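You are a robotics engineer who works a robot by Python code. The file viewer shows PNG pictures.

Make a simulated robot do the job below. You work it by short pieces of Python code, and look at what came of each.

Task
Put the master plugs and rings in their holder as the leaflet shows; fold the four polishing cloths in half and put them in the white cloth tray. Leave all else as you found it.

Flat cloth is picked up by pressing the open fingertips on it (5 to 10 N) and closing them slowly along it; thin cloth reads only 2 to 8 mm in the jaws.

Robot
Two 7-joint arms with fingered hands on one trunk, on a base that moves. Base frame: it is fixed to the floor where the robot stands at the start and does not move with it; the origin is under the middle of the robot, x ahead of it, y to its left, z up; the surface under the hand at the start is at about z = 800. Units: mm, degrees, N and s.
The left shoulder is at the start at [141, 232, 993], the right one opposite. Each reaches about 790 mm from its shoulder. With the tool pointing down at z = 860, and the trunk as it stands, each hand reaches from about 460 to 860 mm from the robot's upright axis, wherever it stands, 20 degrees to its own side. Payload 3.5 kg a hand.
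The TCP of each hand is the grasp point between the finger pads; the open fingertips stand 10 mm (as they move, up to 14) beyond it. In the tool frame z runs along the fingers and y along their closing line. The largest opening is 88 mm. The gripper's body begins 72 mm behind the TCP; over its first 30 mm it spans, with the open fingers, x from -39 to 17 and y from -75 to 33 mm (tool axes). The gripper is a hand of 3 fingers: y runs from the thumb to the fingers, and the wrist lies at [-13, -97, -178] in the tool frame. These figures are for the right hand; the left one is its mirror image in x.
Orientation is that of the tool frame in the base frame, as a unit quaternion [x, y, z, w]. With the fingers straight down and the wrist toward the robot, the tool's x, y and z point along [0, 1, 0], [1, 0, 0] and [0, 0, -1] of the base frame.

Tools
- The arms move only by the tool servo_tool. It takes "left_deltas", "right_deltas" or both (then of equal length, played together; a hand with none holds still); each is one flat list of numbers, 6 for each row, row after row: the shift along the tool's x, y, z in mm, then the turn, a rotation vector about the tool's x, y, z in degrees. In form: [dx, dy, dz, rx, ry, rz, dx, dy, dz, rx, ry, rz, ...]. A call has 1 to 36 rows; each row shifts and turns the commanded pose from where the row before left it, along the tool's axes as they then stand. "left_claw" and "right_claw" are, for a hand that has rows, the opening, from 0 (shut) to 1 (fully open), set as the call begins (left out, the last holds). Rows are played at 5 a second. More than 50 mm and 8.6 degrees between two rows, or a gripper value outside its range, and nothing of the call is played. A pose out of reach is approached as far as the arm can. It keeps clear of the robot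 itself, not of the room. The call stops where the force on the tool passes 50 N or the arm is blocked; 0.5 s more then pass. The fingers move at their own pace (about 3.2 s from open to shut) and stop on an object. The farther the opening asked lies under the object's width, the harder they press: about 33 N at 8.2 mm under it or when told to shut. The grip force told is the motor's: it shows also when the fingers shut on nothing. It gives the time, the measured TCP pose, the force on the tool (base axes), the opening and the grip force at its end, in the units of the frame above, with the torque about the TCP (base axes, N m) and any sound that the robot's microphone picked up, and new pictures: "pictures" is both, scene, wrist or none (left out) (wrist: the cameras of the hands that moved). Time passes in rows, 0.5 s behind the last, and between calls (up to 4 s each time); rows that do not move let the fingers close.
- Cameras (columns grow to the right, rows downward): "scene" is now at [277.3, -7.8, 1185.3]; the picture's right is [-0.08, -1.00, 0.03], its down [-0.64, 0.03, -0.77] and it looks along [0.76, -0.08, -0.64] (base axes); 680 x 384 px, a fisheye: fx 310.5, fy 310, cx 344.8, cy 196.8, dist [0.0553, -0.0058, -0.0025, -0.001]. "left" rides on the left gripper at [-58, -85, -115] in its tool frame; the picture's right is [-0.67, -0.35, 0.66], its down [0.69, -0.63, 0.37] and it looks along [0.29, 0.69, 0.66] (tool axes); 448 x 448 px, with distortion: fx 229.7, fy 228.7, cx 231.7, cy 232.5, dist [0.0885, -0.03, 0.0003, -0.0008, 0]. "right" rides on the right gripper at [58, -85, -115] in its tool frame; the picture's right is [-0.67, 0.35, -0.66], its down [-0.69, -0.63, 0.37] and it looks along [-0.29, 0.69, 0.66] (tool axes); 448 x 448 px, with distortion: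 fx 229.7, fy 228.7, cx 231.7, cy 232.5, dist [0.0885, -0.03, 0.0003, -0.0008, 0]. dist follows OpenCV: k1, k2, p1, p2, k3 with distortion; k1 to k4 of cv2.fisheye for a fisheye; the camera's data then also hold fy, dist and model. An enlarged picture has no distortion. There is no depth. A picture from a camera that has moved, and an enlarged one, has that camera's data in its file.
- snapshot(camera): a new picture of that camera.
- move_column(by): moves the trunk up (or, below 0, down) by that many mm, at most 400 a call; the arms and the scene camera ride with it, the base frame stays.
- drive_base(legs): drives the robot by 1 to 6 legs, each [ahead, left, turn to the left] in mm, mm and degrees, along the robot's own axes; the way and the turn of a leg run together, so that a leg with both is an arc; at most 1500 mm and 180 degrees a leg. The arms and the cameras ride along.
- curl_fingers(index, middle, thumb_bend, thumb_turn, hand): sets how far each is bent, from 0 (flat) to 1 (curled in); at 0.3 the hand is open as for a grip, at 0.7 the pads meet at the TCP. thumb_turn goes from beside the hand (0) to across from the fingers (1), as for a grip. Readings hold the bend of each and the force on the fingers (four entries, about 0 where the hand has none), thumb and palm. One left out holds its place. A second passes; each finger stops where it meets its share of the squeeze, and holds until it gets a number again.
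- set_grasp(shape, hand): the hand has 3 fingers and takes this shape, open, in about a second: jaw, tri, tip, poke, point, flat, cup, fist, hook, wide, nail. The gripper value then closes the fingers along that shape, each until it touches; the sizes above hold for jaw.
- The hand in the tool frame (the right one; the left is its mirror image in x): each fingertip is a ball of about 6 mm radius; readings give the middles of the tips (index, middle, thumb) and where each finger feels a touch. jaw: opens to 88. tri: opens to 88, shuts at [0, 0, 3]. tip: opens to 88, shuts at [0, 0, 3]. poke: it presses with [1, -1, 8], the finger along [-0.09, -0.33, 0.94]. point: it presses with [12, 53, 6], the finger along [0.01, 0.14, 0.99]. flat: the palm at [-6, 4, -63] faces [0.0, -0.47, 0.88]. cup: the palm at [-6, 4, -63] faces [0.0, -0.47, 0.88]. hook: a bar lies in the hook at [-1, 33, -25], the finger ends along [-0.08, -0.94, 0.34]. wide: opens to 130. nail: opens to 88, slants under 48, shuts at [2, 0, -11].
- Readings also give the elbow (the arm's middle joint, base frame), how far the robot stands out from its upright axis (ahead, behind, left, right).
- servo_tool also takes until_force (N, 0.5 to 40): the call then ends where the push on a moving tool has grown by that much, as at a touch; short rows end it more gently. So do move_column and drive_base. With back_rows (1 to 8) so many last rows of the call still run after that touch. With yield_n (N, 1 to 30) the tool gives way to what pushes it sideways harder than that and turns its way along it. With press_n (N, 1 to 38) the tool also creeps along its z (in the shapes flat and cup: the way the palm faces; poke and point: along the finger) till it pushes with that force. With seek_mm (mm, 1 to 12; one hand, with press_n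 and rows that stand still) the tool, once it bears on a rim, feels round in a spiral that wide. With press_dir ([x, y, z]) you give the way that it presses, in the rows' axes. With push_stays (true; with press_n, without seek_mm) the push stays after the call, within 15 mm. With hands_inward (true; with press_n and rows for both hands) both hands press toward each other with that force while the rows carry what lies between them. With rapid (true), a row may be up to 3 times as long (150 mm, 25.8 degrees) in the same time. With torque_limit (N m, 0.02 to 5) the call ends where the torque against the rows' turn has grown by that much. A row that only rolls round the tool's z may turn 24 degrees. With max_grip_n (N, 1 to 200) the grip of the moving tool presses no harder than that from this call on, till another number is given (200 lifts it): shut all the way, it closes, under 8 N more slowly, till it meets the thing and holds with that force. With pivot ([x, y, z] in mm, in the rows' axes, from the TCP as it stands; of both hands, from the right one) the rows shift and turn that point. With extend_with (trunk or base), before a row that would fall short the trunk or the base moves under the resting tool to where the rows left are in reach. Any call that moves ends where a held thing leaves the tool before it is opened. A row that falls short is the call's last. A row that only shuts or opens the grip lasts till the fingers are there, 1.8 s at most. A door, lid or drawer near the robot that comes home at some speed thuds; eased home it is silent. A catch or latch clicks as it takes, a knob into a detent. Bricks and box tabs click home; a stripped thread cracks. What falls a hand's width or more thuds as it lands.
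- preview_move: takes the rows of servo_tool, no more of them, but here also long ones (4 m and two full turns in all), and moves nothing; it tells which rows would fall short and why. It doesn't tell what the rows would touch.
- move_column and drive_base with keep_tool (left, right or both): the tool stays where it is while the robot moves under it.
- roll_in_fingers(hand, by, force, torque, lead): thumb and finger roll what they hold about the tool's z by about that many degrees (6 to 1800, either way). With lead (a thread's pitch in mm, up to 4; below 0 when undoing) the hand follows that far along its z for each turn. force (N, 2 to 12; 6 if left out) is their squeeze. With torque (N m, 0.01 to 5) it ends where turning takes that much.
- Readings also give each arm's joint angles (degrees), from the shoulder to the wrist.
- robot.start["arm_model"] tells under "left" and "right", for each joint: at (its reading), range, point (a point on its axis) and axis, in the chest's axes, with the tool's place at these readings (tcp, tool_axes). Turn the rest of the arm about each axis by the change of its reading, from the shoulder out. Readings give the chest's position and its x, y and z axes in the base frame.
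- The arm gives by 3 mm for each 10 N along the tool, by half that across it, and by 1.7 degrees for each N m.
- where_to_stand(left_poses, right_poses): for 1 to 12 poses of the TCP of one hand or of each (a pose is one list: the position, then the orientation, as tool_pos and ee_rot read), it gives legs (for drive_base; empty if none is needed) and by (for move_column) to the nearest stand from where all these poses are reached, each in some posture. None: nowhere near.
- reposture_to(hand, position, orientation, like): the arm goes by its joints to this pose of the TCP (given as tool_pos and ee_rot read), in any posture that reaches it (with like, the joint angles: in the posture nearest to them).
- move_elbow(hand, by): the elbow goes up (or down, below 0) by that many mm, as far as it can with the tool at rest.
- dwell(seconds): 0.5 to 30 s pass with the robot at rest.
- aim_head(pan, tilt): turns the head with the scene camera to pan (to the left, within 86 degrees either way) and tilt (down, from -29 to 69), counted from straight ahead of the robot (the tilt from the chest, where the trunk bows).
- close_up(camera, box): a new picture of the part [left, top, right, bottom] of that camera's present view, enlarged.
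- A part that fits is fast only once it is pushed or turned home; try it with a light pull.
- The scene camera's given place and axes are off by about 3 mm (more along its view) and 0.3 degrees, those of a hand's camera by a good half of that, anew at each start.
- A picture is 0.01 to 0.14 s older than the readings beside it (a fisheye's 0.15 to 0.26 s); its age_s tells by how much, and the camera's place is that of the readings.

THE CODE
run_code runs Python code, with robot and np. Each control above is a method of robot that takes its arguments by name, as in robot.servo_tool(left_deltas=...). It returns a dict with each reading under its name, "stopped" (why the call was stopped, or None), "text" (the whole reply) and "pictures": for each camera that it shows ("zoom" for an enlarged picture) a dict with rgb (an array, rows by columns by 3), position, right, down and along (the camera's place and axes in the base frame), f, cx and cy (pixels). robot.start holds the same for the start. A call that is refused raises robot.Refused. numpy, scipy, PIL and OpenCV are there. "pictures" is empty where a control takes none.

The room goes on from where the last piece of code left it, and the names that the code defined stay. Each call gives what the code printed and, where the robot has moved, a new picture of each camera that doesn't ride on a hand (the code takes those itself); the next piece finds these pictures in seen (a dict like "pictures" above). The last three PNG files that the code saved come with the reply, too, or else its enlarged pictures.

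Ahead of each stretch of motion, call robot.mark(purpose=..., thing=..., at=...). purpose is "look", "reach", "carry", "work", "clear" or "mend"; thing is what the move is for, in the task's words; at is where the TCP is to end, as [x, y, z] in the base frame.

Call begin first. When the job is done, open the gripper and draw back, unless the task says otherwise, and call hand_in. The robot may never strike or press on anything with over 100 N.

Request:
begin()

```text
The code runs in /workdir/runs/start0.
time: 0.0
left_tool_pos: [451.1, 258.6, 1060.5]
left_ee_rot: [0.707, 0.707, -0.001, -0.001]
left_ft_force: [0.0, 0.0, 0.0]
left_moment: [0.0, 0.0, 0.0]
left_width: 87.8
left_gripper_force: 0.0
left_shape: jaw
left_bend: [0.3, 0.3, 0.3, 0.97]
left_finger forces: [0.0, 0.1, 0.0, 0.1, 0.0, 0.0]
left_fingertips: [[-5.5, 49.5, 3.3], [8.7, 49.9, 2.9], [0.0, -49.5, 1.1]]
left_joint angles: [110.5, 95.5, -36.9, 124.1, 143.1, -125.1, 102.9]
left_elbow: [249.0, 496.0, 1094.0]
right_tool_pos: [437.1, -169.8, 1039.1]
right_ee_rot: [0.706, 0.708, 0.0, 0.0]
right_ft_force: [0.0, 0.0, 0.0]
right_moment: [0.0, 0.0, 0.0]
right_width: 87.6
right_gripper_force: 0.0
right_shape: jaw
right_bend: [0.3, 0.3, 0.3, 0.97]
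right_finger forces: [0.0, 0.1, 0.0, 0.0, 0.0, 0.0]
right_fingertips: [[4.6, 49.2, 2.1], [-8.5, 49.5, 2.7], [1.1, -49.6, 0.6]]
right_joint angles: [135.6, 84.8, -63.9, 130.7, -120.2, 117.5, -141.7]
right_elbow: [286.0, -455.0, 1141.0]
trunk travel left (down, up): [-83.0, 372.0]
robot x, y, heading: [-0.0, 0.2, 0.1]
stands out: [520.0, 240.0, 560.0, 520.0]
chest position: [80.9, 0.3, 988.1]
chest axes: [[0.9338, -0.0001, -0.3577], [0.0, 1.0, -0.0003], [0.3577, 0.0003, 0.9338]]
head pan, tilt: [-5.0, 19.1]
at 0 s; pictures: scene
```

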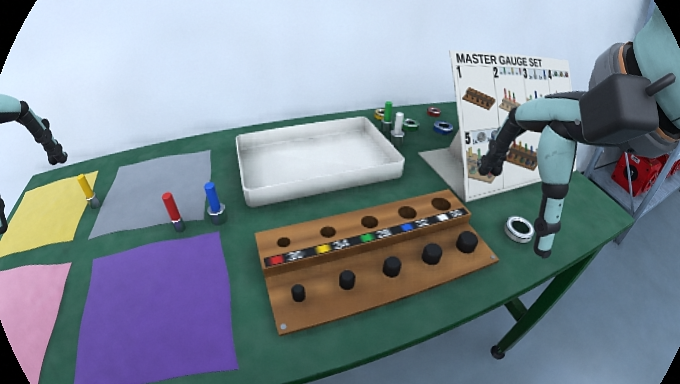

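```python
import json
print(robot.start.keys())
print(robot.start['arm_model'])
print({k:v for k,v in robot.start['pictures']['scene'].items() if k!='rgb'})
from PIL import Image
def save(p,name): Image.fromarray(p['rgb']).save(name)
r=robot.close_up(camera='scene',box=[440,40,590,210]); print(r['text']); save(r['pictures']['zoom'],'z1.png')
r=robot.close_up(camera='scene',box=[240,170,520,350]); save(r['pictures']['zoom'],'z2.png')
r=robot.close_up(camera='scene',box=[360,90,470,150]); save(r['pictures']['zoom'],'z3.png')
print({k:v for k,v in r['pictures']['zoom'].items() if k!='rgb'}, r['pictures']['zoom']['rgb'].shape)
```

```text
dict_keys(['stopped', 'text', 'time', 'left_tool_pos', 'left_ee_rot', 'left_ft_force', 'left_moment', 'left_width', 'left_gripper_force', 'left_shape', 'left_bend', 'left_finger forces', 'left_fingertips', 'left_joint angles', 'left_elbow', 'right_tool_pos', 'right_ee_rot', 'right_ft_force', 'right_moment', 'right_width', 'right_gripper_force', 'right_shape', 'right_bend', 'right_finger forces', 'right_fingertips', 'right_joint angles', 'right_elbow', 'trunk travel left (down, up)', 'robot x, y, heading', 'stands out', 'chest position', 'chest axes', 'head pan, tilt', 'pictures', 'arm_model'])
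{'left': {'at': [110.54, 95.48, -36.86, 124.08, 143.14, -125.14, 102.85], 'range': [[-66.0, 170.0], [-23.0, 147.0], [-147.0, 147.0], [2.0, 144.0], [-164.0, 164.0], [-164.0, 164.0], [-172.0, 172.0]], 'point': [[35.7, 172.7, 0.2], [54.2, 232.2, 26.0], [71.3, 314.8, 58.3], [118.7, 496.0, 159.2], [137.9, 434.3, 230.1], [160.2, 270.5, 332.4], [206.9, 270.5, 303.4]], 'axis': [[0.0013, -0.9553, -0.2958], [-0.3545, -0.277, 0.8931], [-0.1885, -0.9143, -0.3584], [0.9454, -0.0702, -0.3182], [-0.1145, 0.8427, -0.5261], [-0.8707, 0.1929, -0.4524], [-0.8491, -0.0009, 0.5283]], 'slides': [False, False, False, False, False, False, False], 'tcp': [314.6, 258.0, 201.4], 'tool_axes': [[-0.0003, 1.0, 0.0012], [0.9329, -0.0001, 0.3602], [0.3602, 0.0012, -0.9329]]}, 'right': {'at': [135.65, 84.79, -63.86, 130.69, -120.19, 117.49, -141.69], 'range': [[-66.0, 170.0], [-23.0, 147.0], [-147.0, 147.0], [2.0, 144.0], [-164.0, 164.0], [-164.0, 164.0], [-172.0, 172.0]], 'point': [[35.7, -173.3, 0.1], [49.5, -230.6, 32.8], [73.4, -303.1, 81.0], [136.7, -455.2, 215.7], [149.8, -372.6, 262.6], [155.0, -183.5, 307.1], [201.7, -183.3, 278.1]], 'axis': [[-0.0011, -0.9554, 0.2953], [0.7178, -0.2063, -0.665], [0.2643, -0.8029, 0.5344], [-0.9281, -0.0611, 0.3672], [0.0265, 0.9731, 0.2289], [0.1394, 0.6796, -0.7202], [0.8494, 0.0024, -0.5278]], 'slides': [False, False, False, False, False, False, False], 'tcp': [309.4, -170.4, 176.2], 'tool_axes': [[-0.0031, 1.0, -0.0005], [0.9327, 0.0031, 0.3608], [0.3608, 0.0007, -0.9327]]}}
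{'position': array([ 277.3,   -7.8, 1185.3]), 'right': array([-0.0811, -0.9962,  0.0313]), 'down': array([-0.6427,  0.0282, -0.7656]), 'along': array([ 0.7618, -0.0822, -0.6425]), 'f': 310.5, 'cx': 344.8, 'cy': 196.8, 'fy': 310.0, 'dist': array([ 0.0553, -0.0058, -0.0025, -0.001 ]), 'model': 'fisheye', 'age_s': 0.192}
2.92 times; it has an f, cx and cy of its own
{'position': array([ 277.3,   -7.8, 1185.3]), 'right': array([-0.0811, -0.9962,  0.0313]), 'down': array([-0.6427,  0.0282, -0.7656]), 'along': array([ 0.7618, -0.0822, -0.6425]), 'f': 1749.4, 'cx': -86.1, 'cy': 800.2, 'age_s': 0.192} (680, 680, 3)
at 0 s; pictures: z1.png, z2.png, z3.png
```

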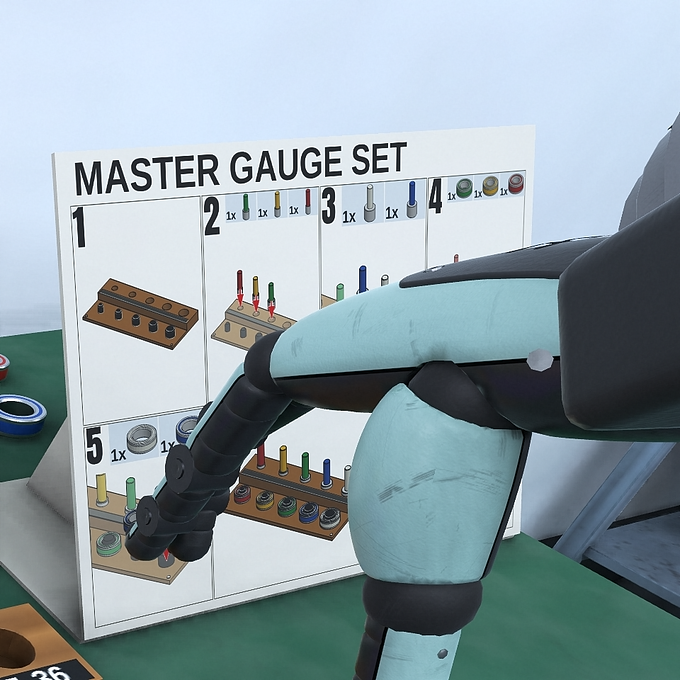

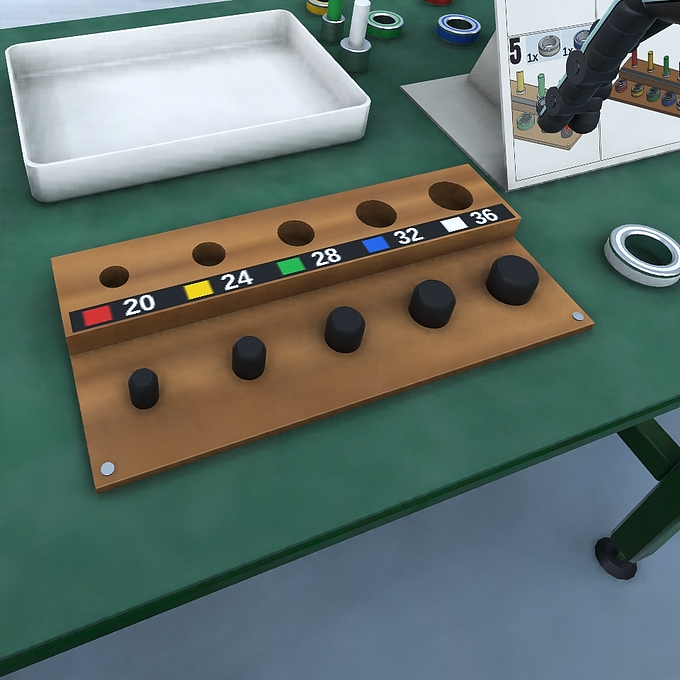

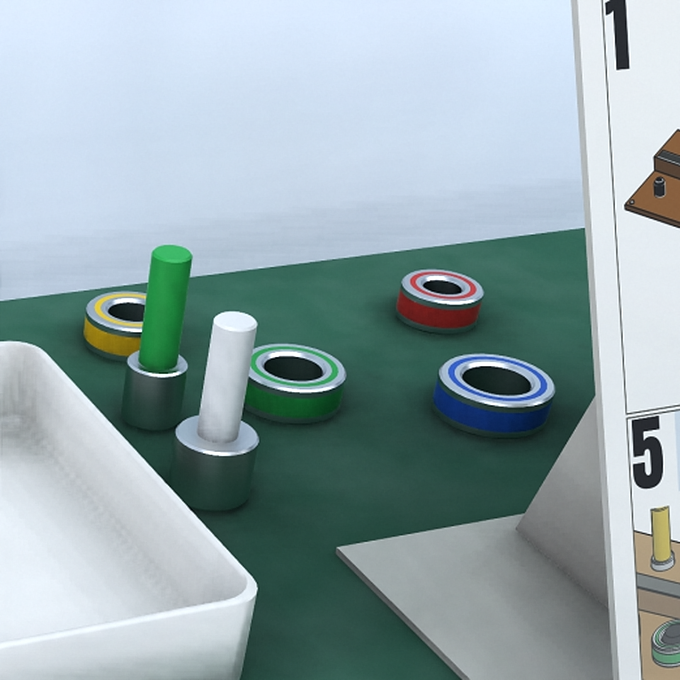

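```python
import cv2
from scipy.spatial.transform import Rotation as R
r=robot.snapshot(camera='right'); PR0=r['pictures']['right']; save(PR0,'r.png')
r=robot.snapshot(camera='left'); PL0=r['pictures']['left']; save(PL0,'l.png')
S0=robot.start['pictures']['scene']
r=robot.close_up(camera='scene',box=[0,130,260,384]); save(r['pictures']['zoom'],'z1.png')
print({k:v for k,v in PR0.items() if k!='rgb'})
```

```text
{'position': array([ 352.9, -111.9, 1154.6]), 'right': array([ 0.3507, -0.6677,  0.6567]), 'down': array([-0.6278, -0.6879, -0.3642]), 'along': array([ 0.6949, -0.2845, -0.6604]), 'f': 229.7, 'cx': 231.7, 'cy': 232.5, 'fy': 228.7, 'dist': array([ 0.0885, -0.03  ,  0.0003, -0.0008,  0.    ]), 'model': 'radial', 'age_s': 0.042}
at 0 s; pictures: r.png, l.png, z1.png
```

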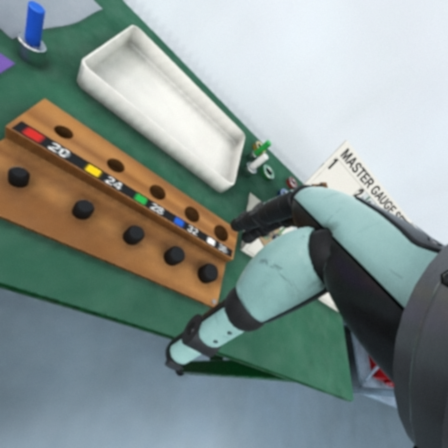

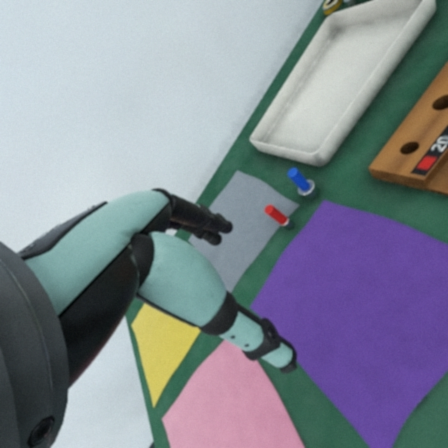

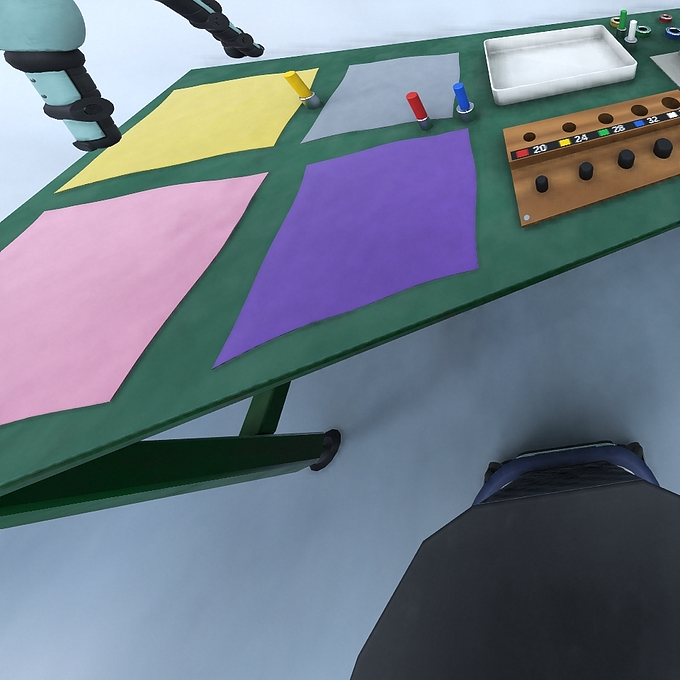

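```python
def project(p,P):
    P=np.asarray(P,float); sh=P.shape[:-1]; P=P.reshape(-1,3)
    d=P-p['position']; x=d@p['right']; y=d@p['down']; z=d@p['along']
    f=p['f']; fy=p.get('fy',f); m=p.get('model')
    if m=='fisheye':
        r=np.hypot(x,y); th=np.arctan2(r,z); k=p['dist']
        td=th*(1+k[0]*th**2+k[1]*th**4+k[2]*th**6+k[3]*th**8)
        s=td/np.maximum(r,1e-9); u=f*x*s+p['cx']; v=fy*y*s+p['cy']
        u[th>1.6]=-1e4
    else:
        a=x/z; b=y/z
        if m=='radial':
            k1,k2,p1,p2,k3=p['dist']; r2=a*a+b*b; g=1+k1*r2+k2*r2**2+k3*r2**3
            a,b=a*g+2*p1*a*b+p2*(r2+2*a*a), b*g+p1*(r2+2*b*b)+2*p2*a*b
            a=np.where(r2>2.5,-1e3,a)
        u=f*a+p['cx']; v=fy*b+p['cy']; u=np.where(z<=0,-1e4,u)
    return np.stack([u,v],-1).reshape(sh+(2,))
def ray(p,uv):
    f=p['f']; fy=p.get('fy',f); m=p.get('model')
    a=(uv[0]-p['cx'])/f; b=(uv[1]-p['cy'])/fy
    if m=='fisheye':
        td=np.hypot(a,b); k=p['dist']; th=td
        for _ in range(30): th=td/(1+k[0]*th**2+k[1]*th**4+k[2]*th**6+k[3]*th**8)
        s=np.sin(th)/max(td,1e-9); v=np.array([a*s,b*s,np.cos(th)])
    else:
        if m=='radial':
            K=np.array([[f,0,p['cx']],[0,fy,p['cy']],[0,0,1]])
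            a,b=cv2.undistortPointsIter(np.array([[uv]],float),K,np.array(p['dist']),None,None,(3,50,1e-9))[0,0]
        v=np.array([a,b,1.])
    d=v[0]*p['right']+v[1]*p['down']+v[2]*p['along']
    return d/np.linalg.norm(d)
def hit(p,uv,z):
    d=ray(p,uv); t=(z-p['position'][2])/d[2]; return p['position']+t*d
def tri(obs):
    A=np.zeros((3,3)); b=np.zeros(3)
    for p,uv in obs:
        d=ray(p,uv); M=np.eye(3)-np.outer(d,d); A+=M; b+=M@p['position']
    X=np.linalg.solve(A,b)
    return X,[float(np.linalg.norm(np.cross(X-p['position'],ray(p,uv)))) for p,uv in obs]
def ortho(p,x0,x1,y0,y1,z,s=1.0,grid=100):
    # rows: x from x1 (top) down to x0 ; columns: y from y1 (left) to y0
    xs=x1-np.arange(int((x1-x0)*s))/s; ys=y1-np.arange(int((y1-y0)*s))/s
    X,Y=np.meshgrid(xs,ys,indexing='ij')
    uv=project(p,np.stack([X,Y,np.full_like(X,z)],-1)).astype(np.float32)
    im=cv2.remap(p['rgb'],uv[...,0],uv[...,1],cv2.INTER_CUBIC)
    if grid:
        im=im.copy(); ov=im.copy()
        for x in range(int(np.ceil(x0/grid))*grid,int(x1)+1,grid):
            r=int(round((x1-x)*s)); cv2.line(ov,(0,r),(im.shape[1],r),(255,255,255),1); cv2.putText(im,str(x),(2,r-2),0,0.4,(255,0,0),1);cv2.putText(ov,str(x),(2,r-2),0,0.4,(255,0,0),1)
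        for y in range(int(np.ceil(y0/grid))*grid,int(y1)+1,grid):
            c=int(round((y1-y)*s)); cv2.line(ov,(c,0),(c,im.shape[0]),(255,255,255),1); cv2.putText(im,str(y),(c+2,12),0,0.4,(255,0,0),1);cv2.putText(ov,str(y),(c+2,12),0,0.4,(255,0,0),1)
        im=cv2.addWeighted(im,0.7,ov,0.3,0)
    return im
def sv(im,name): Image.fromarray(im).save(name)
sv(ortho(S0,250,1250,-700,900,800,0.8),'o1.png')
sv(ortho(PL0,250,1250,-700,900,800,0.8),'o2.png')
sv(ortho(PR0,250,1250,-700,900,800,0.8),'o3.png')
```

```text
at 0 s; pictures: o1.png, o2.png, o3.png
```

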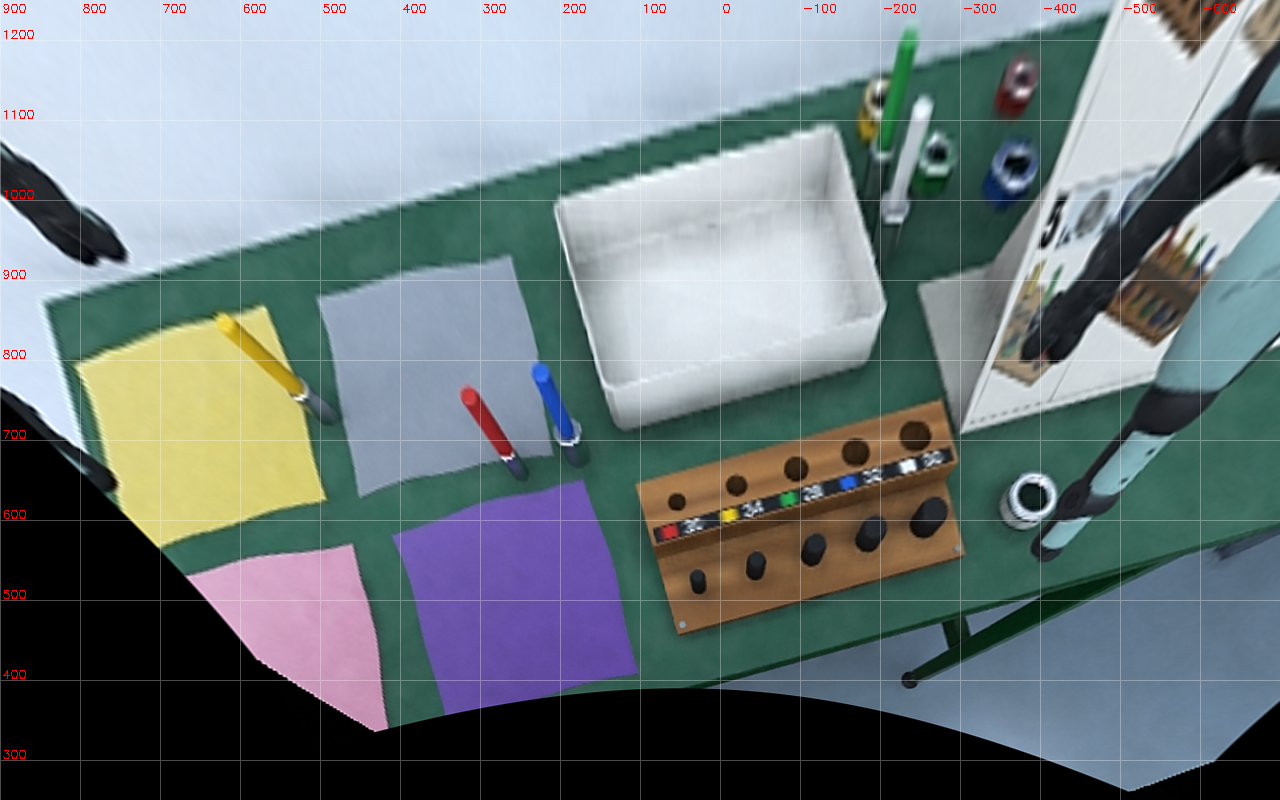

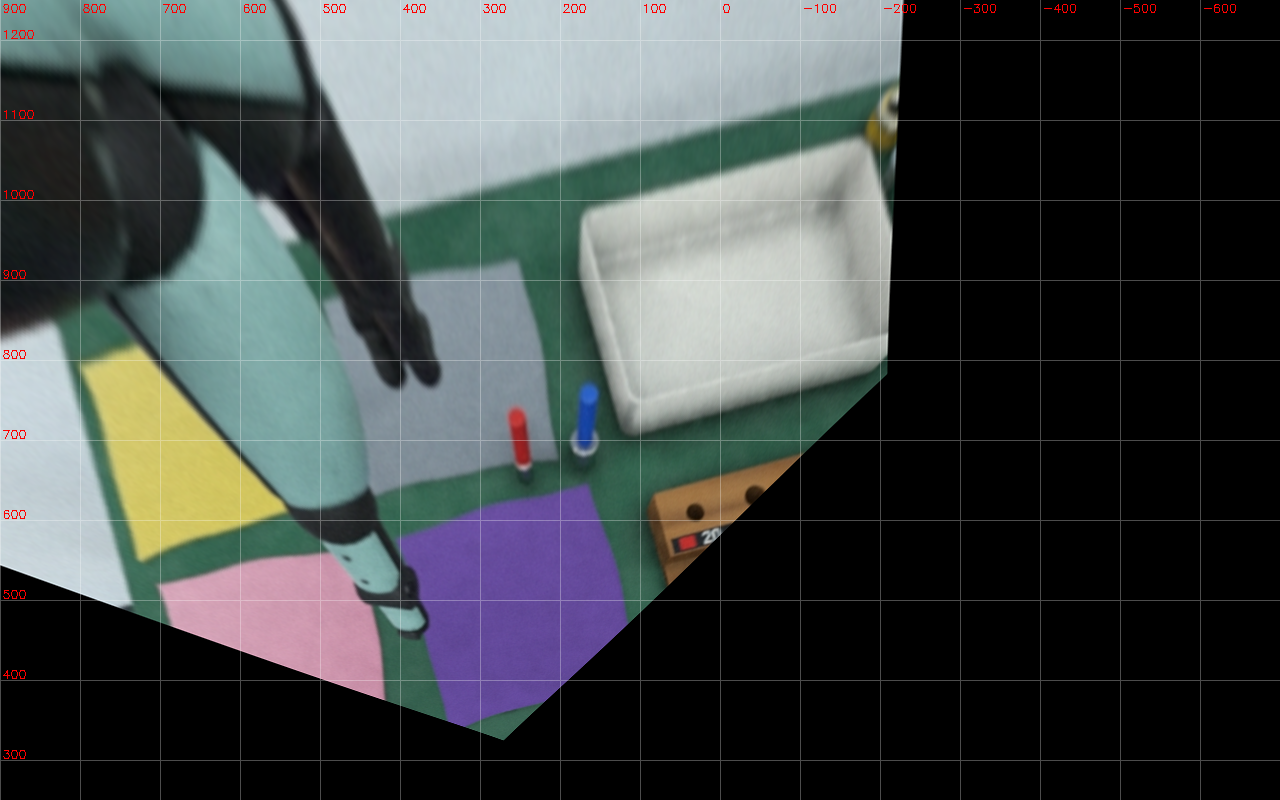

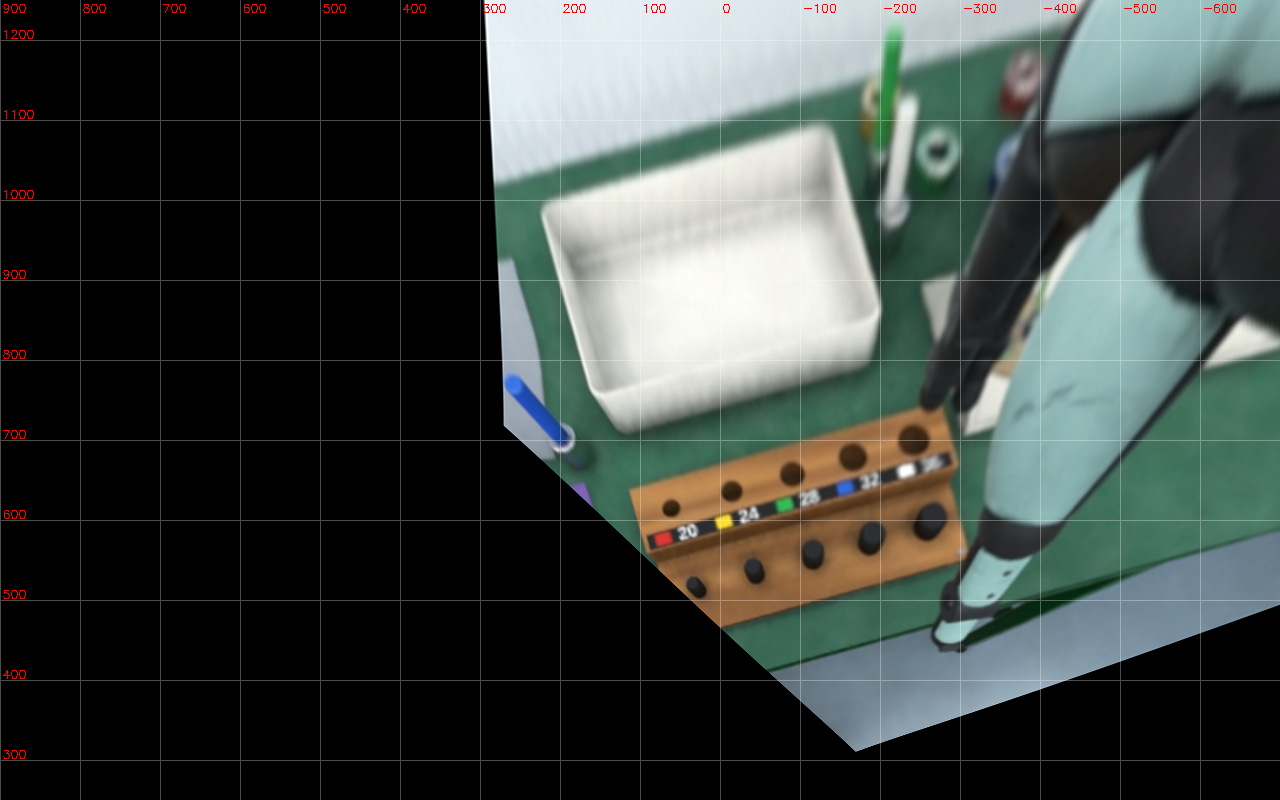

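```python
def zoom(cam,box,name=None):
    r=robot.close_up(camera=cam,box=[int(round(b)) for b in box]); p=r['pictures']['zoom']
    if name: save(p,name)
    return p
Z={}
Z['h1']=zoom('scene',[250,205,380,340],'z1.png')
Z['h2']=zoom('scene',[375,175,505,305],'z2.png')
Z['p1']=zoom('scene',[140,160,245,250],'z3.png')
for k in Z: print(k,Z[k]['f'],Z[k]['cx'],Z[k]['cy'])
```

```text
h1 1418.5 491.0 -37.5
h2 1410.6 -138.1 116.7
p1 1583.8 1204.2 291.1
at 0 s; pictures: z1.png, z2.png, z3.png
```

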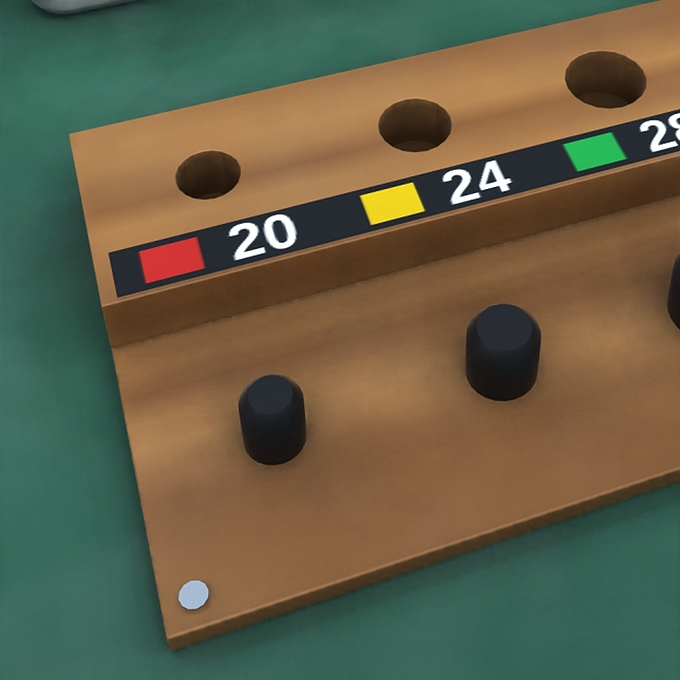

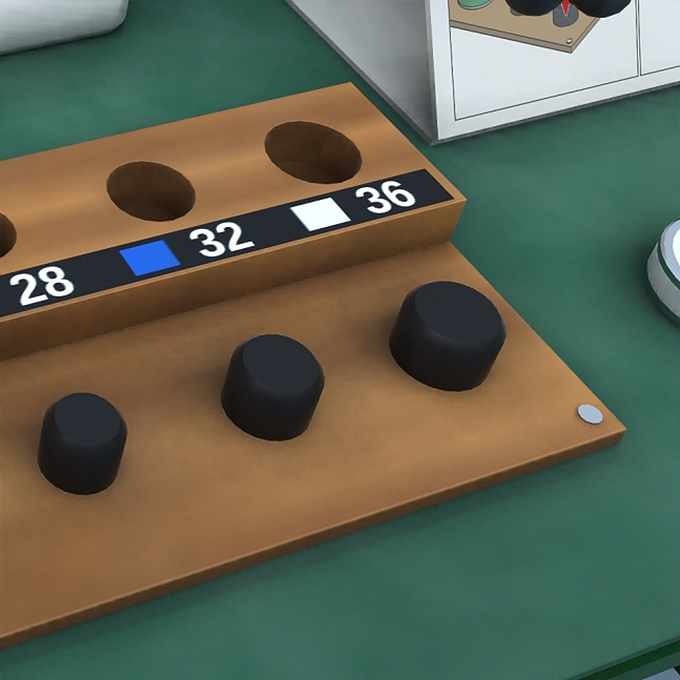

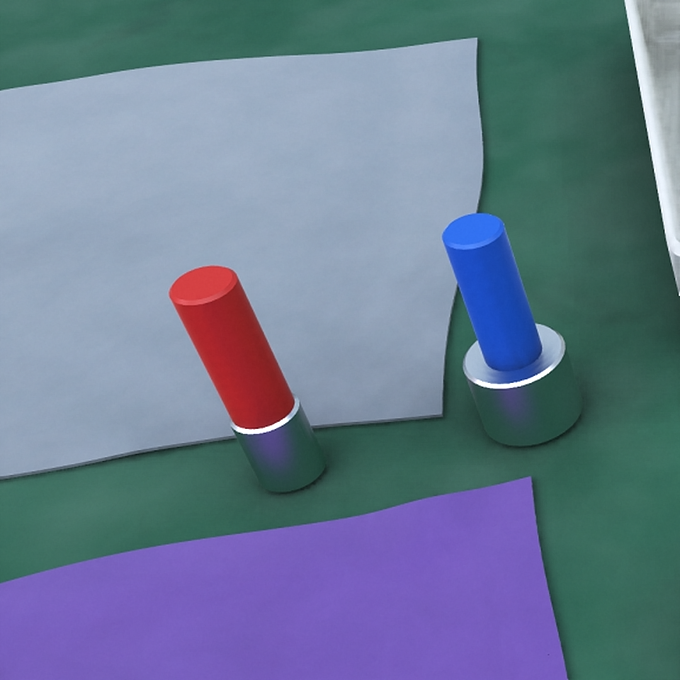

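```python
Z['lp']=zoom('left',[250,150,330,240],'z1.png')
Z['rh']=zoom('right',[0,90,130,230],'z2.png')
Z['rh2']=zoom('right',[120,170,260,310],'z3.png')
```

```text
at 0 s; pictures: z1.png, z2.png, z3.png
```

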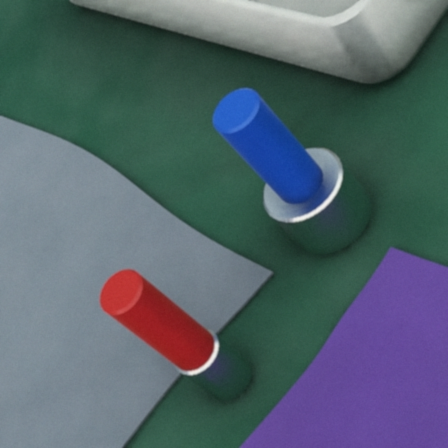

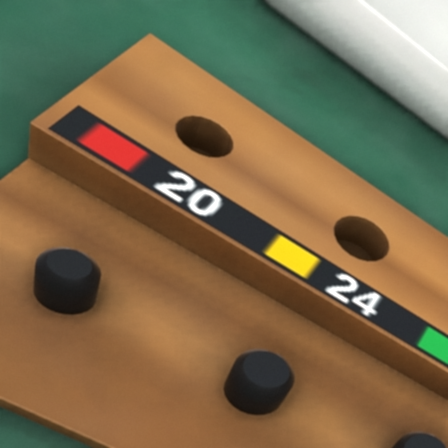

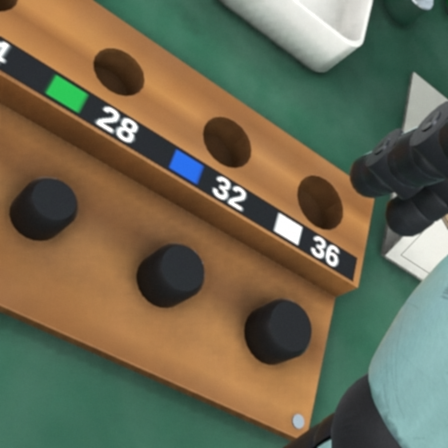

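```python
Z['rf']=zoom('right',[225,125,305,205],'z1.png')
Z['yp']=zoom('scene',[60,160,125,220],'z2.png')
Z['wr']=zoom('scene',[490,200,555,260],'z3.png')
Z['far']=zoom('scene',[365,92,465,148])
Z['far1']=zoom('scene',[365,92,425,148])
Z['far2']=zoom('scene',[405,95,465,148])
Z['rb']=zoom('right',[0,0,80,80])
Z['lh']=zoom('left',[360,80,448,200])
Z['tray']=zoom('scene',[225,105,415,215])
Z['leaf']=zoom('scene',[410,40,590,210])
```

```text
at 0 s; pictures: z1.png, z2.png, z3.png
```

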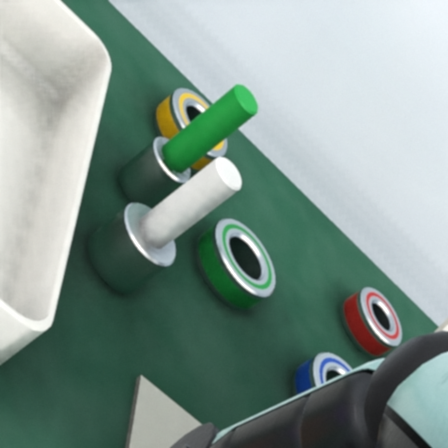

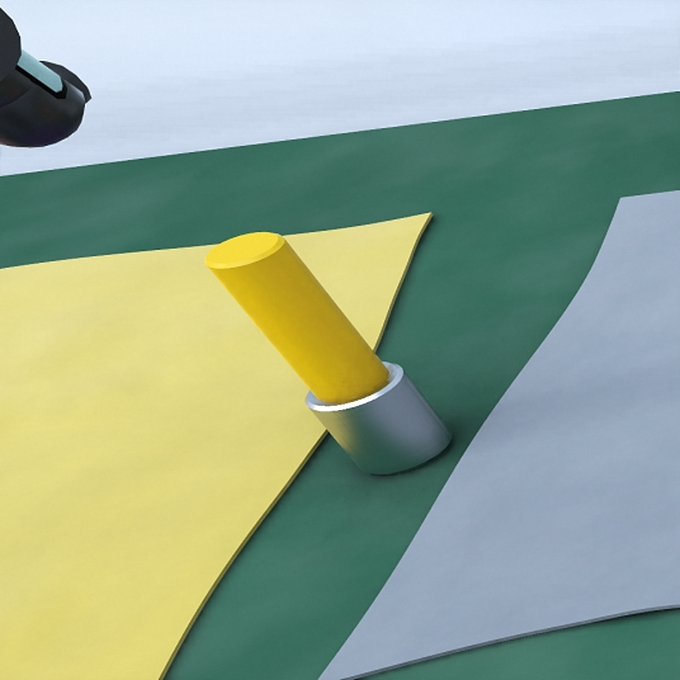

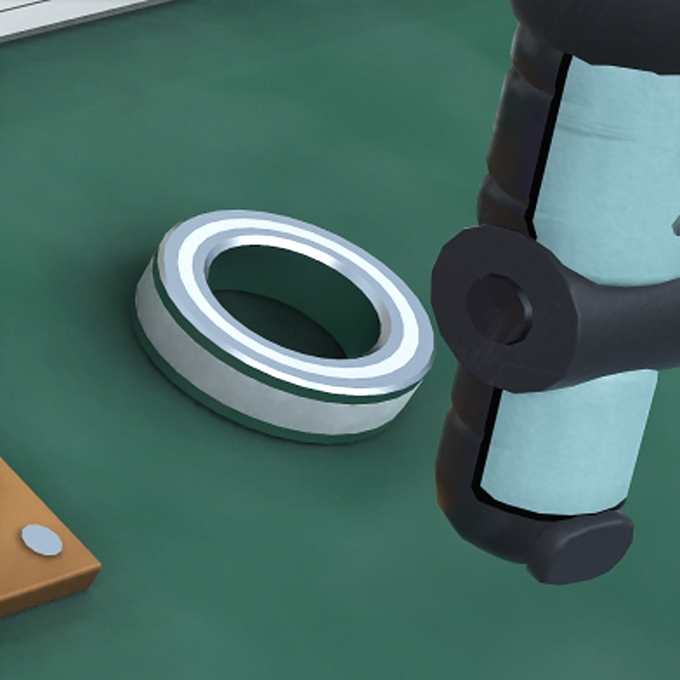

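```python
np.set_printoptions(precision=1,suppress=True,linewidth=160)
def T(name,*obs):
    X,e=tri([(Z[k],uv) for k,uv in obs]); print(name,X,np.round(e,1)); return X
T('red top',('p1',(203,284)),('lp',(120,291)))
T('blue top',('p1',(473,231)),('lp',(236,110)))
T('grey corner',('p1',(442,414)),('lp',(273,272)))
T('purple corner',('p1',(531,477)),('lp',(391,247)))
T('hole20',('h1',(208.5,174.5)),('rh',(204,136)))
T('hole24',('h1',(415,125)),('rh',(361,238)))
T('hole28',('h1',(606,79)),('rh2',(119,72)))
T('hole32',('h2',(151,191)),('rh2',(227,142)))
T('hole36',('h2',(313,152)),('rh2',(320,202)))
T('peg20',('h1',(270,395)),('rh',(68,265)))
T('peg24',('h1',(503,326)),('rh',(264,369)))
T('peg28',('h2',(85,413)),('rh2',(51,200)))
T('peg32',('h2',(278,359)),('rh2',(179,267)))
T('peg36',('h2',(453,309)),('rh2',(287,324)))
T('screwR',('h2',(590,414)),('rh2',(298,421)))
T('cornerBL',('h1',(69,133)),('rh',(150,34)))
T('cornerFLtop',('h1',(102,306)),('rh',(30,123)))
T('stand corner',('far',(1,1)),('rf',(140,375)))
save(Z['far1'],'z1.png');save(Z['far2'],'z2.png');save(Z['leaf'],'z3.png')
```

```text
red top [648.4 242.  884.4] [1. 1.]
blue top [669.6 172.1 885.1] [0.9 0.9]
grey corner [669.8 201.9 808.9] [1.3 1.3]
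purple corner [639.9 166.3 808.6] [1.2 1.2]
hole20 [595.6  48.2 827.8] [0.9 0.9]
hole24 [617.9 -20.7 824.1] [0.9 0.9]
hole28 [641.7 -91.6 819.5] [0.9 0.9]
hole32 [ 666.3 -164.1  814.4] [0.8 0.8]
hole36 [ 692.9 -239.3  808.2] [0.7 0.7]
peg20 [510.1  24.5 828. ] [1.8 1.8]
peg24 [530.7 -44.3 826.2] [1.9 1.9]
peg28 [ 550.5 -114.   826. ] [2.8 2.8]
peg32 [ 571.9 -184.3  823.1] [2.3 2.3]
peg36 [ 596.4 -257.4  816.8] [2.2 2.2]
screwR [ 570.9 -307.8  786.6] [2.4 2.4]
cornerBL [616.7  96.3 827.6] [1.1 1.1]
cornerFLtop [543.7  75.9 828.6] [1.4 1.4]
stand corner [ 269.4  -48.2 1199. ] [43. 43.]
at 0 s; pictures: z1.png, z2.png, z3.png
```

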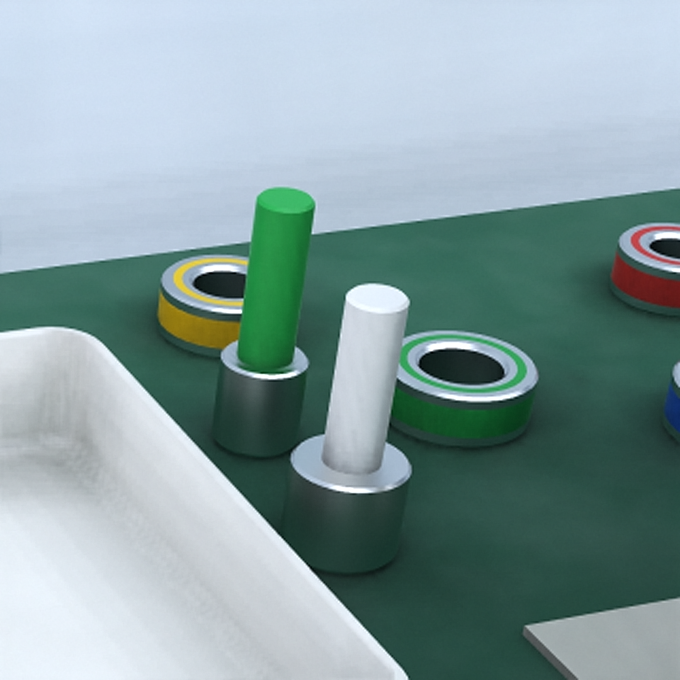

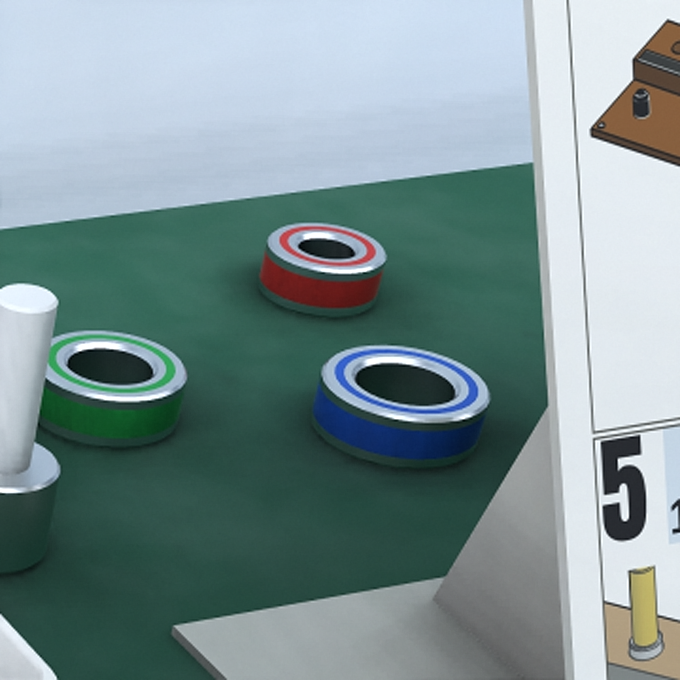

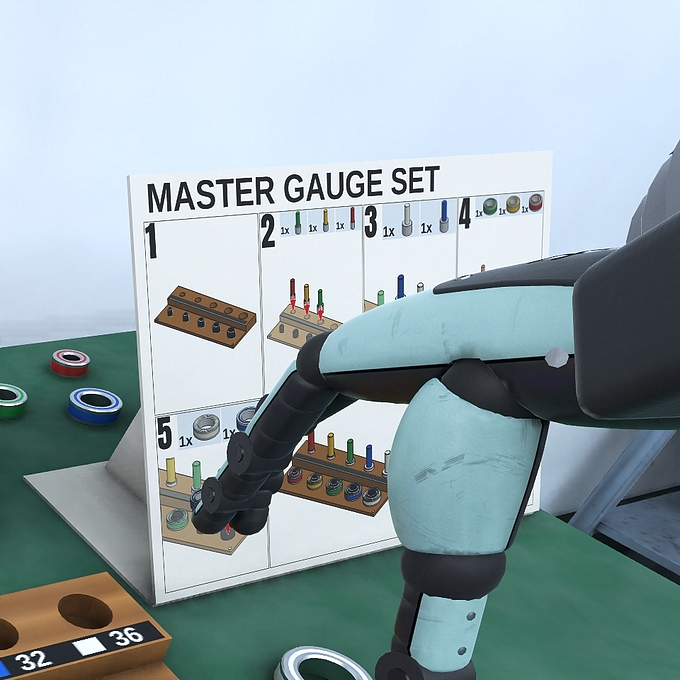

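```python
Z['dl']=zoom('scene',[0,130,260,384])
Z['dn']=zoom('scene',[60,290,630,384],'z1.png')
Z['dr']=zoom('scene',[420,130,680,384],'z2.png')
p=Z['dl']
print('base front',[hit(p,(570,442),z) for z in (0,100,200,300)])
print('chest front',[hit(p,(570,488),z) for z in (600,700,800,900,1000)])
print('foot L',hit(p,(325,450),0), 'foot R',hit(S0,(498,352),0))
print('edge',hit(p,(0,488),803),hit(p,(680,225),803), hit(S0,(310,381),803), hit(S0,(634,219),803))
print('back',hit(S0,(33,174),803),hit(S0,(440,104),803))
sv(ortho(p,100,1000,-200,900,803,0.8),'o1.png')
```

```text
base front [array([239.9,  -5. ,   0. ]), array([243. ,  -5.3, 100. ]), array([246.2,  -5.5, 200. ]), array([249.3,  -5.7, 300. ])]
chest front [array([223.8,  -4.9, 600. ]), array([232.9,  -5.4, 700. ]), array([242.1,  -5.9, 800. ]), array([251.2,  -6.4, 900. ]), array([ 260.4,   -6.9, 1000. ])]
foot L [279.5 632.7   0. ] foot R [ 653.9 -714.3    0. ]
edge [279.4 434.1 803. ] [ 442.1 -169.8  803. ] [391.8  12.4 803. ] [ 615.1 -757.9  803. ]
back [873.4 841.6 803. ] [1195.5 -412.   803. ]
at 0 s; pictures: z1.png, z2.png, o1.png
```

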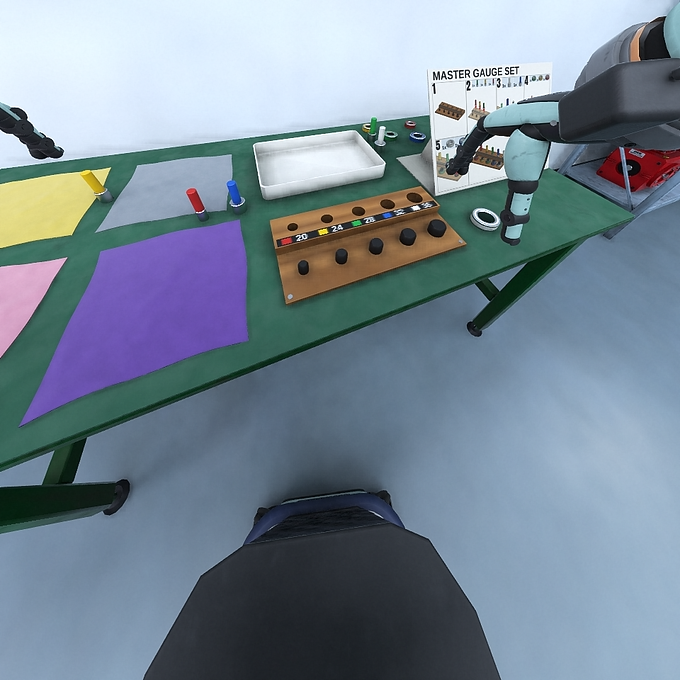

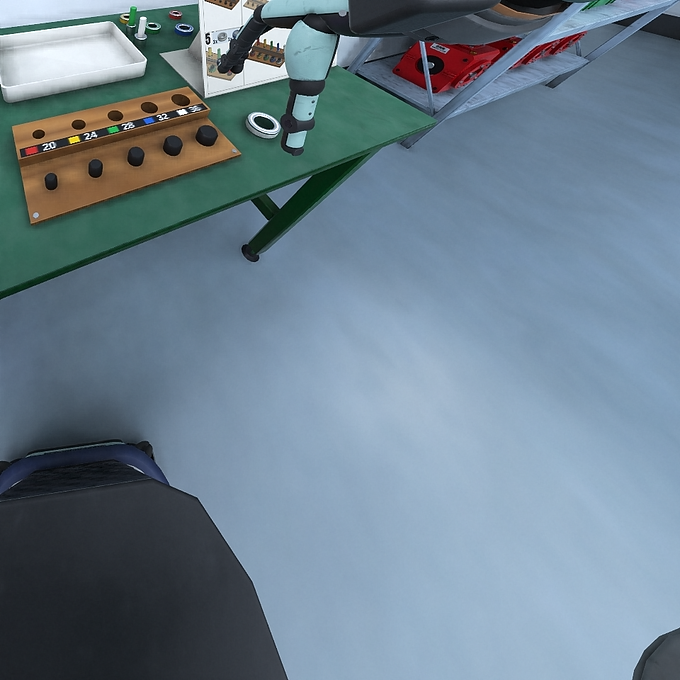

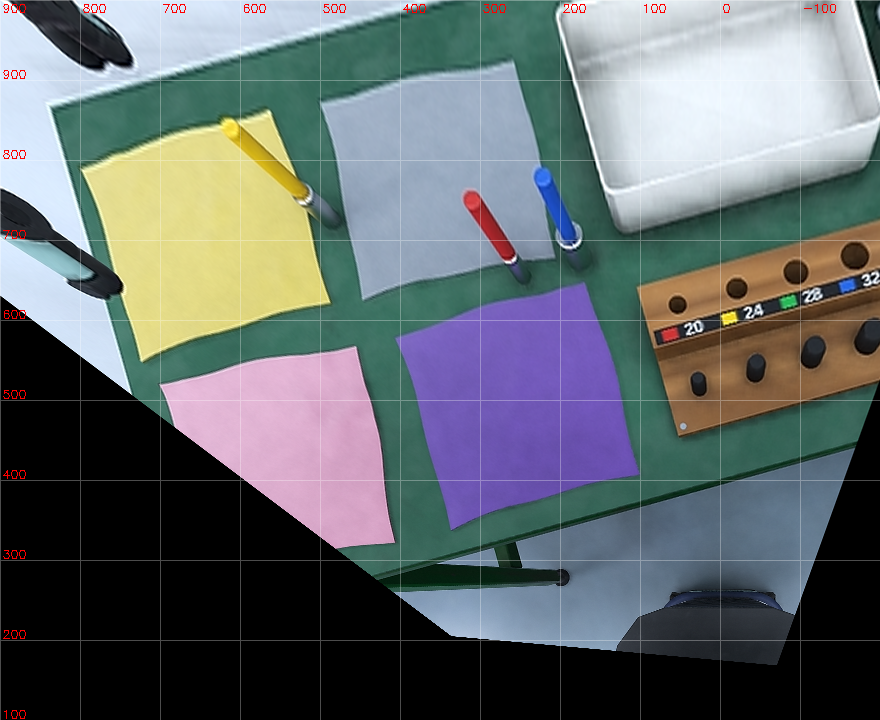

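```python
ANG=15.2
ca,sa=np.cos(np.radians(ANG)),np.sin(np.radians(ANG))
U=np.array([ca,sa,0]); V=np.array([-sa,ca,0]); ZZ=np.array([0,0,1.])
def uv(P): P=np.asarray(P,float); return np.array([P@U,P@V,P[2]])
def xy(u,v,z): return u*U+v*V+z*ZZ
def hitplane(p,px,P0,n):
    d=ray(p,px); return p['position']+d*((P0-p['position'])@n)/(d@n)
zt=803
p=Z['leaf']
bl=hit(p,(158,604),zt); br=hit(p,(540,511),zt); print('leaflet bottom',uv(bl),uv(br))
e=(br-bl)/np.linalg.norm(br-bl)
print('top',uv(hitplane(p,(130,176),bl,e)),uv(hitplane(p,(554,151),br,e)))
print('stand corner',uv(hit(p,(22,475),zt)))
def plugfit(p,top,bot,dia):
    # bot = nearest point of the bottom rim
    b=hit(p,bot,zt); d=b-p['position']; d[2]=0; d/=np.linalg.norm(d); c=b+d*dia/2
    t=hitplane(p,top,c,d); return c,t
for n,k,top,bot,dia in [('red','p1',(203,284),(295,491),20),('blue','p1',(473,231),(537,445),32),('yellow','yp',(245,249),(415,467),24),('green','far1',(286,200),(255,455),28),('white','far1',(378,299),(338,573),36)]:
    c,t=plugfit(Z[k],top,bot,dia); print(n,c,t,uv(c))
for n,k,px in [('yellow','far1',(225,284)),('green','far1',(462,366)),('red','far2',(327,247)),('blue','far2',(406,383)),('white','wr',(297,301))]:
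    c=hit(Z[k],px,zt+18); print('ring',n,c,uv(c))
save(Z['tray'],'z1.png')
```

```text
leaflet bottom [ 601.6 -474.7  803. ] [ 601.9 -888.   803. ]
top [ 751.6 -474.6 1060.8] [ 749.8 -887.9 1060.9]
stand corner [ 792.5 -470.   803. ]
red [652.8 246.9 803. ] [654.1 245.  881.1] [694.7  67.1 803. ]
blue [675.9 177.1 803. ] [676.9 174.9 880.7] [698.7  -6.3 803. ]
yellow [724.2 485.7 803. ] [725.2 484.9 881.2] [826.2 278.9 803. ]
green [1003.3 -190.4  803. ] [1003.5 -189.7  880.8] [ 918.3 -446.8  803. ]
white [ 934.4 -203.4  803. ] [ 934.7 -202.4  880.8] [ 848.4 -441.3  803. ]
ring yellow [1076.1 -190.7  821. ] [ 988.5 -466.1  821. ]
ring green [1013.9 -256.9  821. ] [ 911.1 -513.8  821. ]
ring red [1104.4 -357.5  821. ] [ 972.  -634.6  821. ]
ring blue [1000.3 -350.2  821. ] [ 873.5 -600.3  821. ]
ring white [ 608.6 -370.6  821. ] [ 490.2 -517.2  821. ]
at 0 s; pictures: z1.png
```

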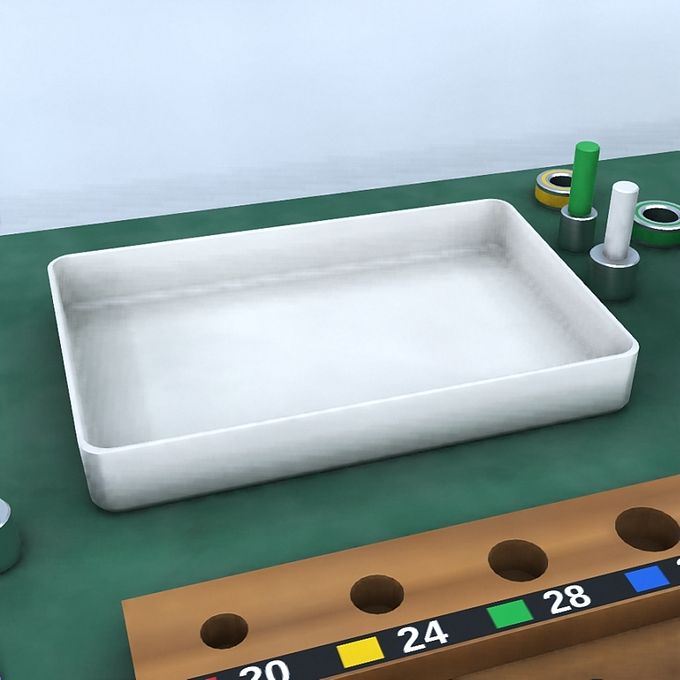

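```python
robot.mark(purpose='look',thing='leaflet',at=[437,-170,1039])
r=robot.aim_head(pan=-45,tilt=8); print(r['text']); S1=r['pictures']['scene']
print({k:v for k,v in S1.items() if k!='rgb'})
c=project(S1,[xy(602,-475,803),xy(602,-888,803),xy(751,-475,1061),xy(751,-888,1061)]); print(c)
Z['leaf2']=zoom('scene',[c[:,0].min()-5,c[:,1].min()-5,c[:,0].max()+5,c[:,1].max()+5],'z1.png')
```

```text
time: 1.5
left_tool_pos: [451.1, 258.6, 1060.6]
left_ee_rot: [0.707, 0.707, -0.001, -0.001]
left_ft_force: [-0.4, 0.0, -0.8]
left_moment: [0.03, -0.14, -0.02]
left_width: 87.8
left_gripper_force: 0.0
left_shape: jaw
left_bend: [0.3, 0.3, 0.3, 0.97]
left_finger forces: [0.0, 0.0, 0.1, 0.1, 0.1, 0.1]
left_fingertips: [[-5.5, 49.5, 3.3], [8.7, 49.9, 2.9], [0.0, -49.5, 1.1]]
left_joint angles: [110.6, 95.4, -36.9, 124.0, 143.2, -125.2, 102.9]
left_elbow: [249.0, 496.0, 1094.0]
right_tool_pos: [437.4, -170.0, 1039.2]
right_ee_rot: [0.706, 0.708, -0.001, -0.001]
right_ft_force: [-0.2, 0.2, -0.2]
right_moment: [-0.14, 0.11, 0.0]
right_width: 87.8
right_gripper_force: 0.0
right_shape: jaw
right_bend: [0.3, 0.3, 0.3, 0.97]
right_finger forces: [0.0, 0.1, 0.0, 0.0, 0.0, 0.0]
right_fingertips: [[4.6, 49.2, 2.1], [-8.5, 49.5, 2.7], [1.1, -49.6, 0.6]]
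right_joint angles: [135.6, 84.8, -63.9, 130.6, -120.2, 117.5, -141.8]
right_elbow: [286.0, -455.0, 1141.0]
trunk travel left (down, up): [-83.0, 372.0]
robot x, y, heading: [-0.0, 0.2, 0.1]
stands out: [520.0, 240.0, 560.0, 520.0]
chest position: [80.9, 0.3, 988.1]
chest axes: [[0.9338, -0.0001, -0.3577], [0.0, 1.0, -0.0003], [0.3577, 0.0002, 0.9338]]
head pan, tilt: [-45.0, 8.1]
{'position': array([ 258.2,  -65.2, 1211.8]), 'right': array([-0.7, -0.7,  0.3]), 'down': array([-0.4,  0.1, -0.9]), 'along': array([ 0.6, -0.7, -0.4]), 'f': 310.5, 'cx': 344.8, 'cy': 196.8, 'fy': 310.0, 'dist': array([ 0.1, -0. , -0. , -0. ]), 'model': 'fisheye', 'age_s': 0.196}
[[229.4 266.4]
 [337.7 214. ]
 [195.6 119.6]
 [318.1 116.3]]
at 1 s; pictures: scene, z1.png
```

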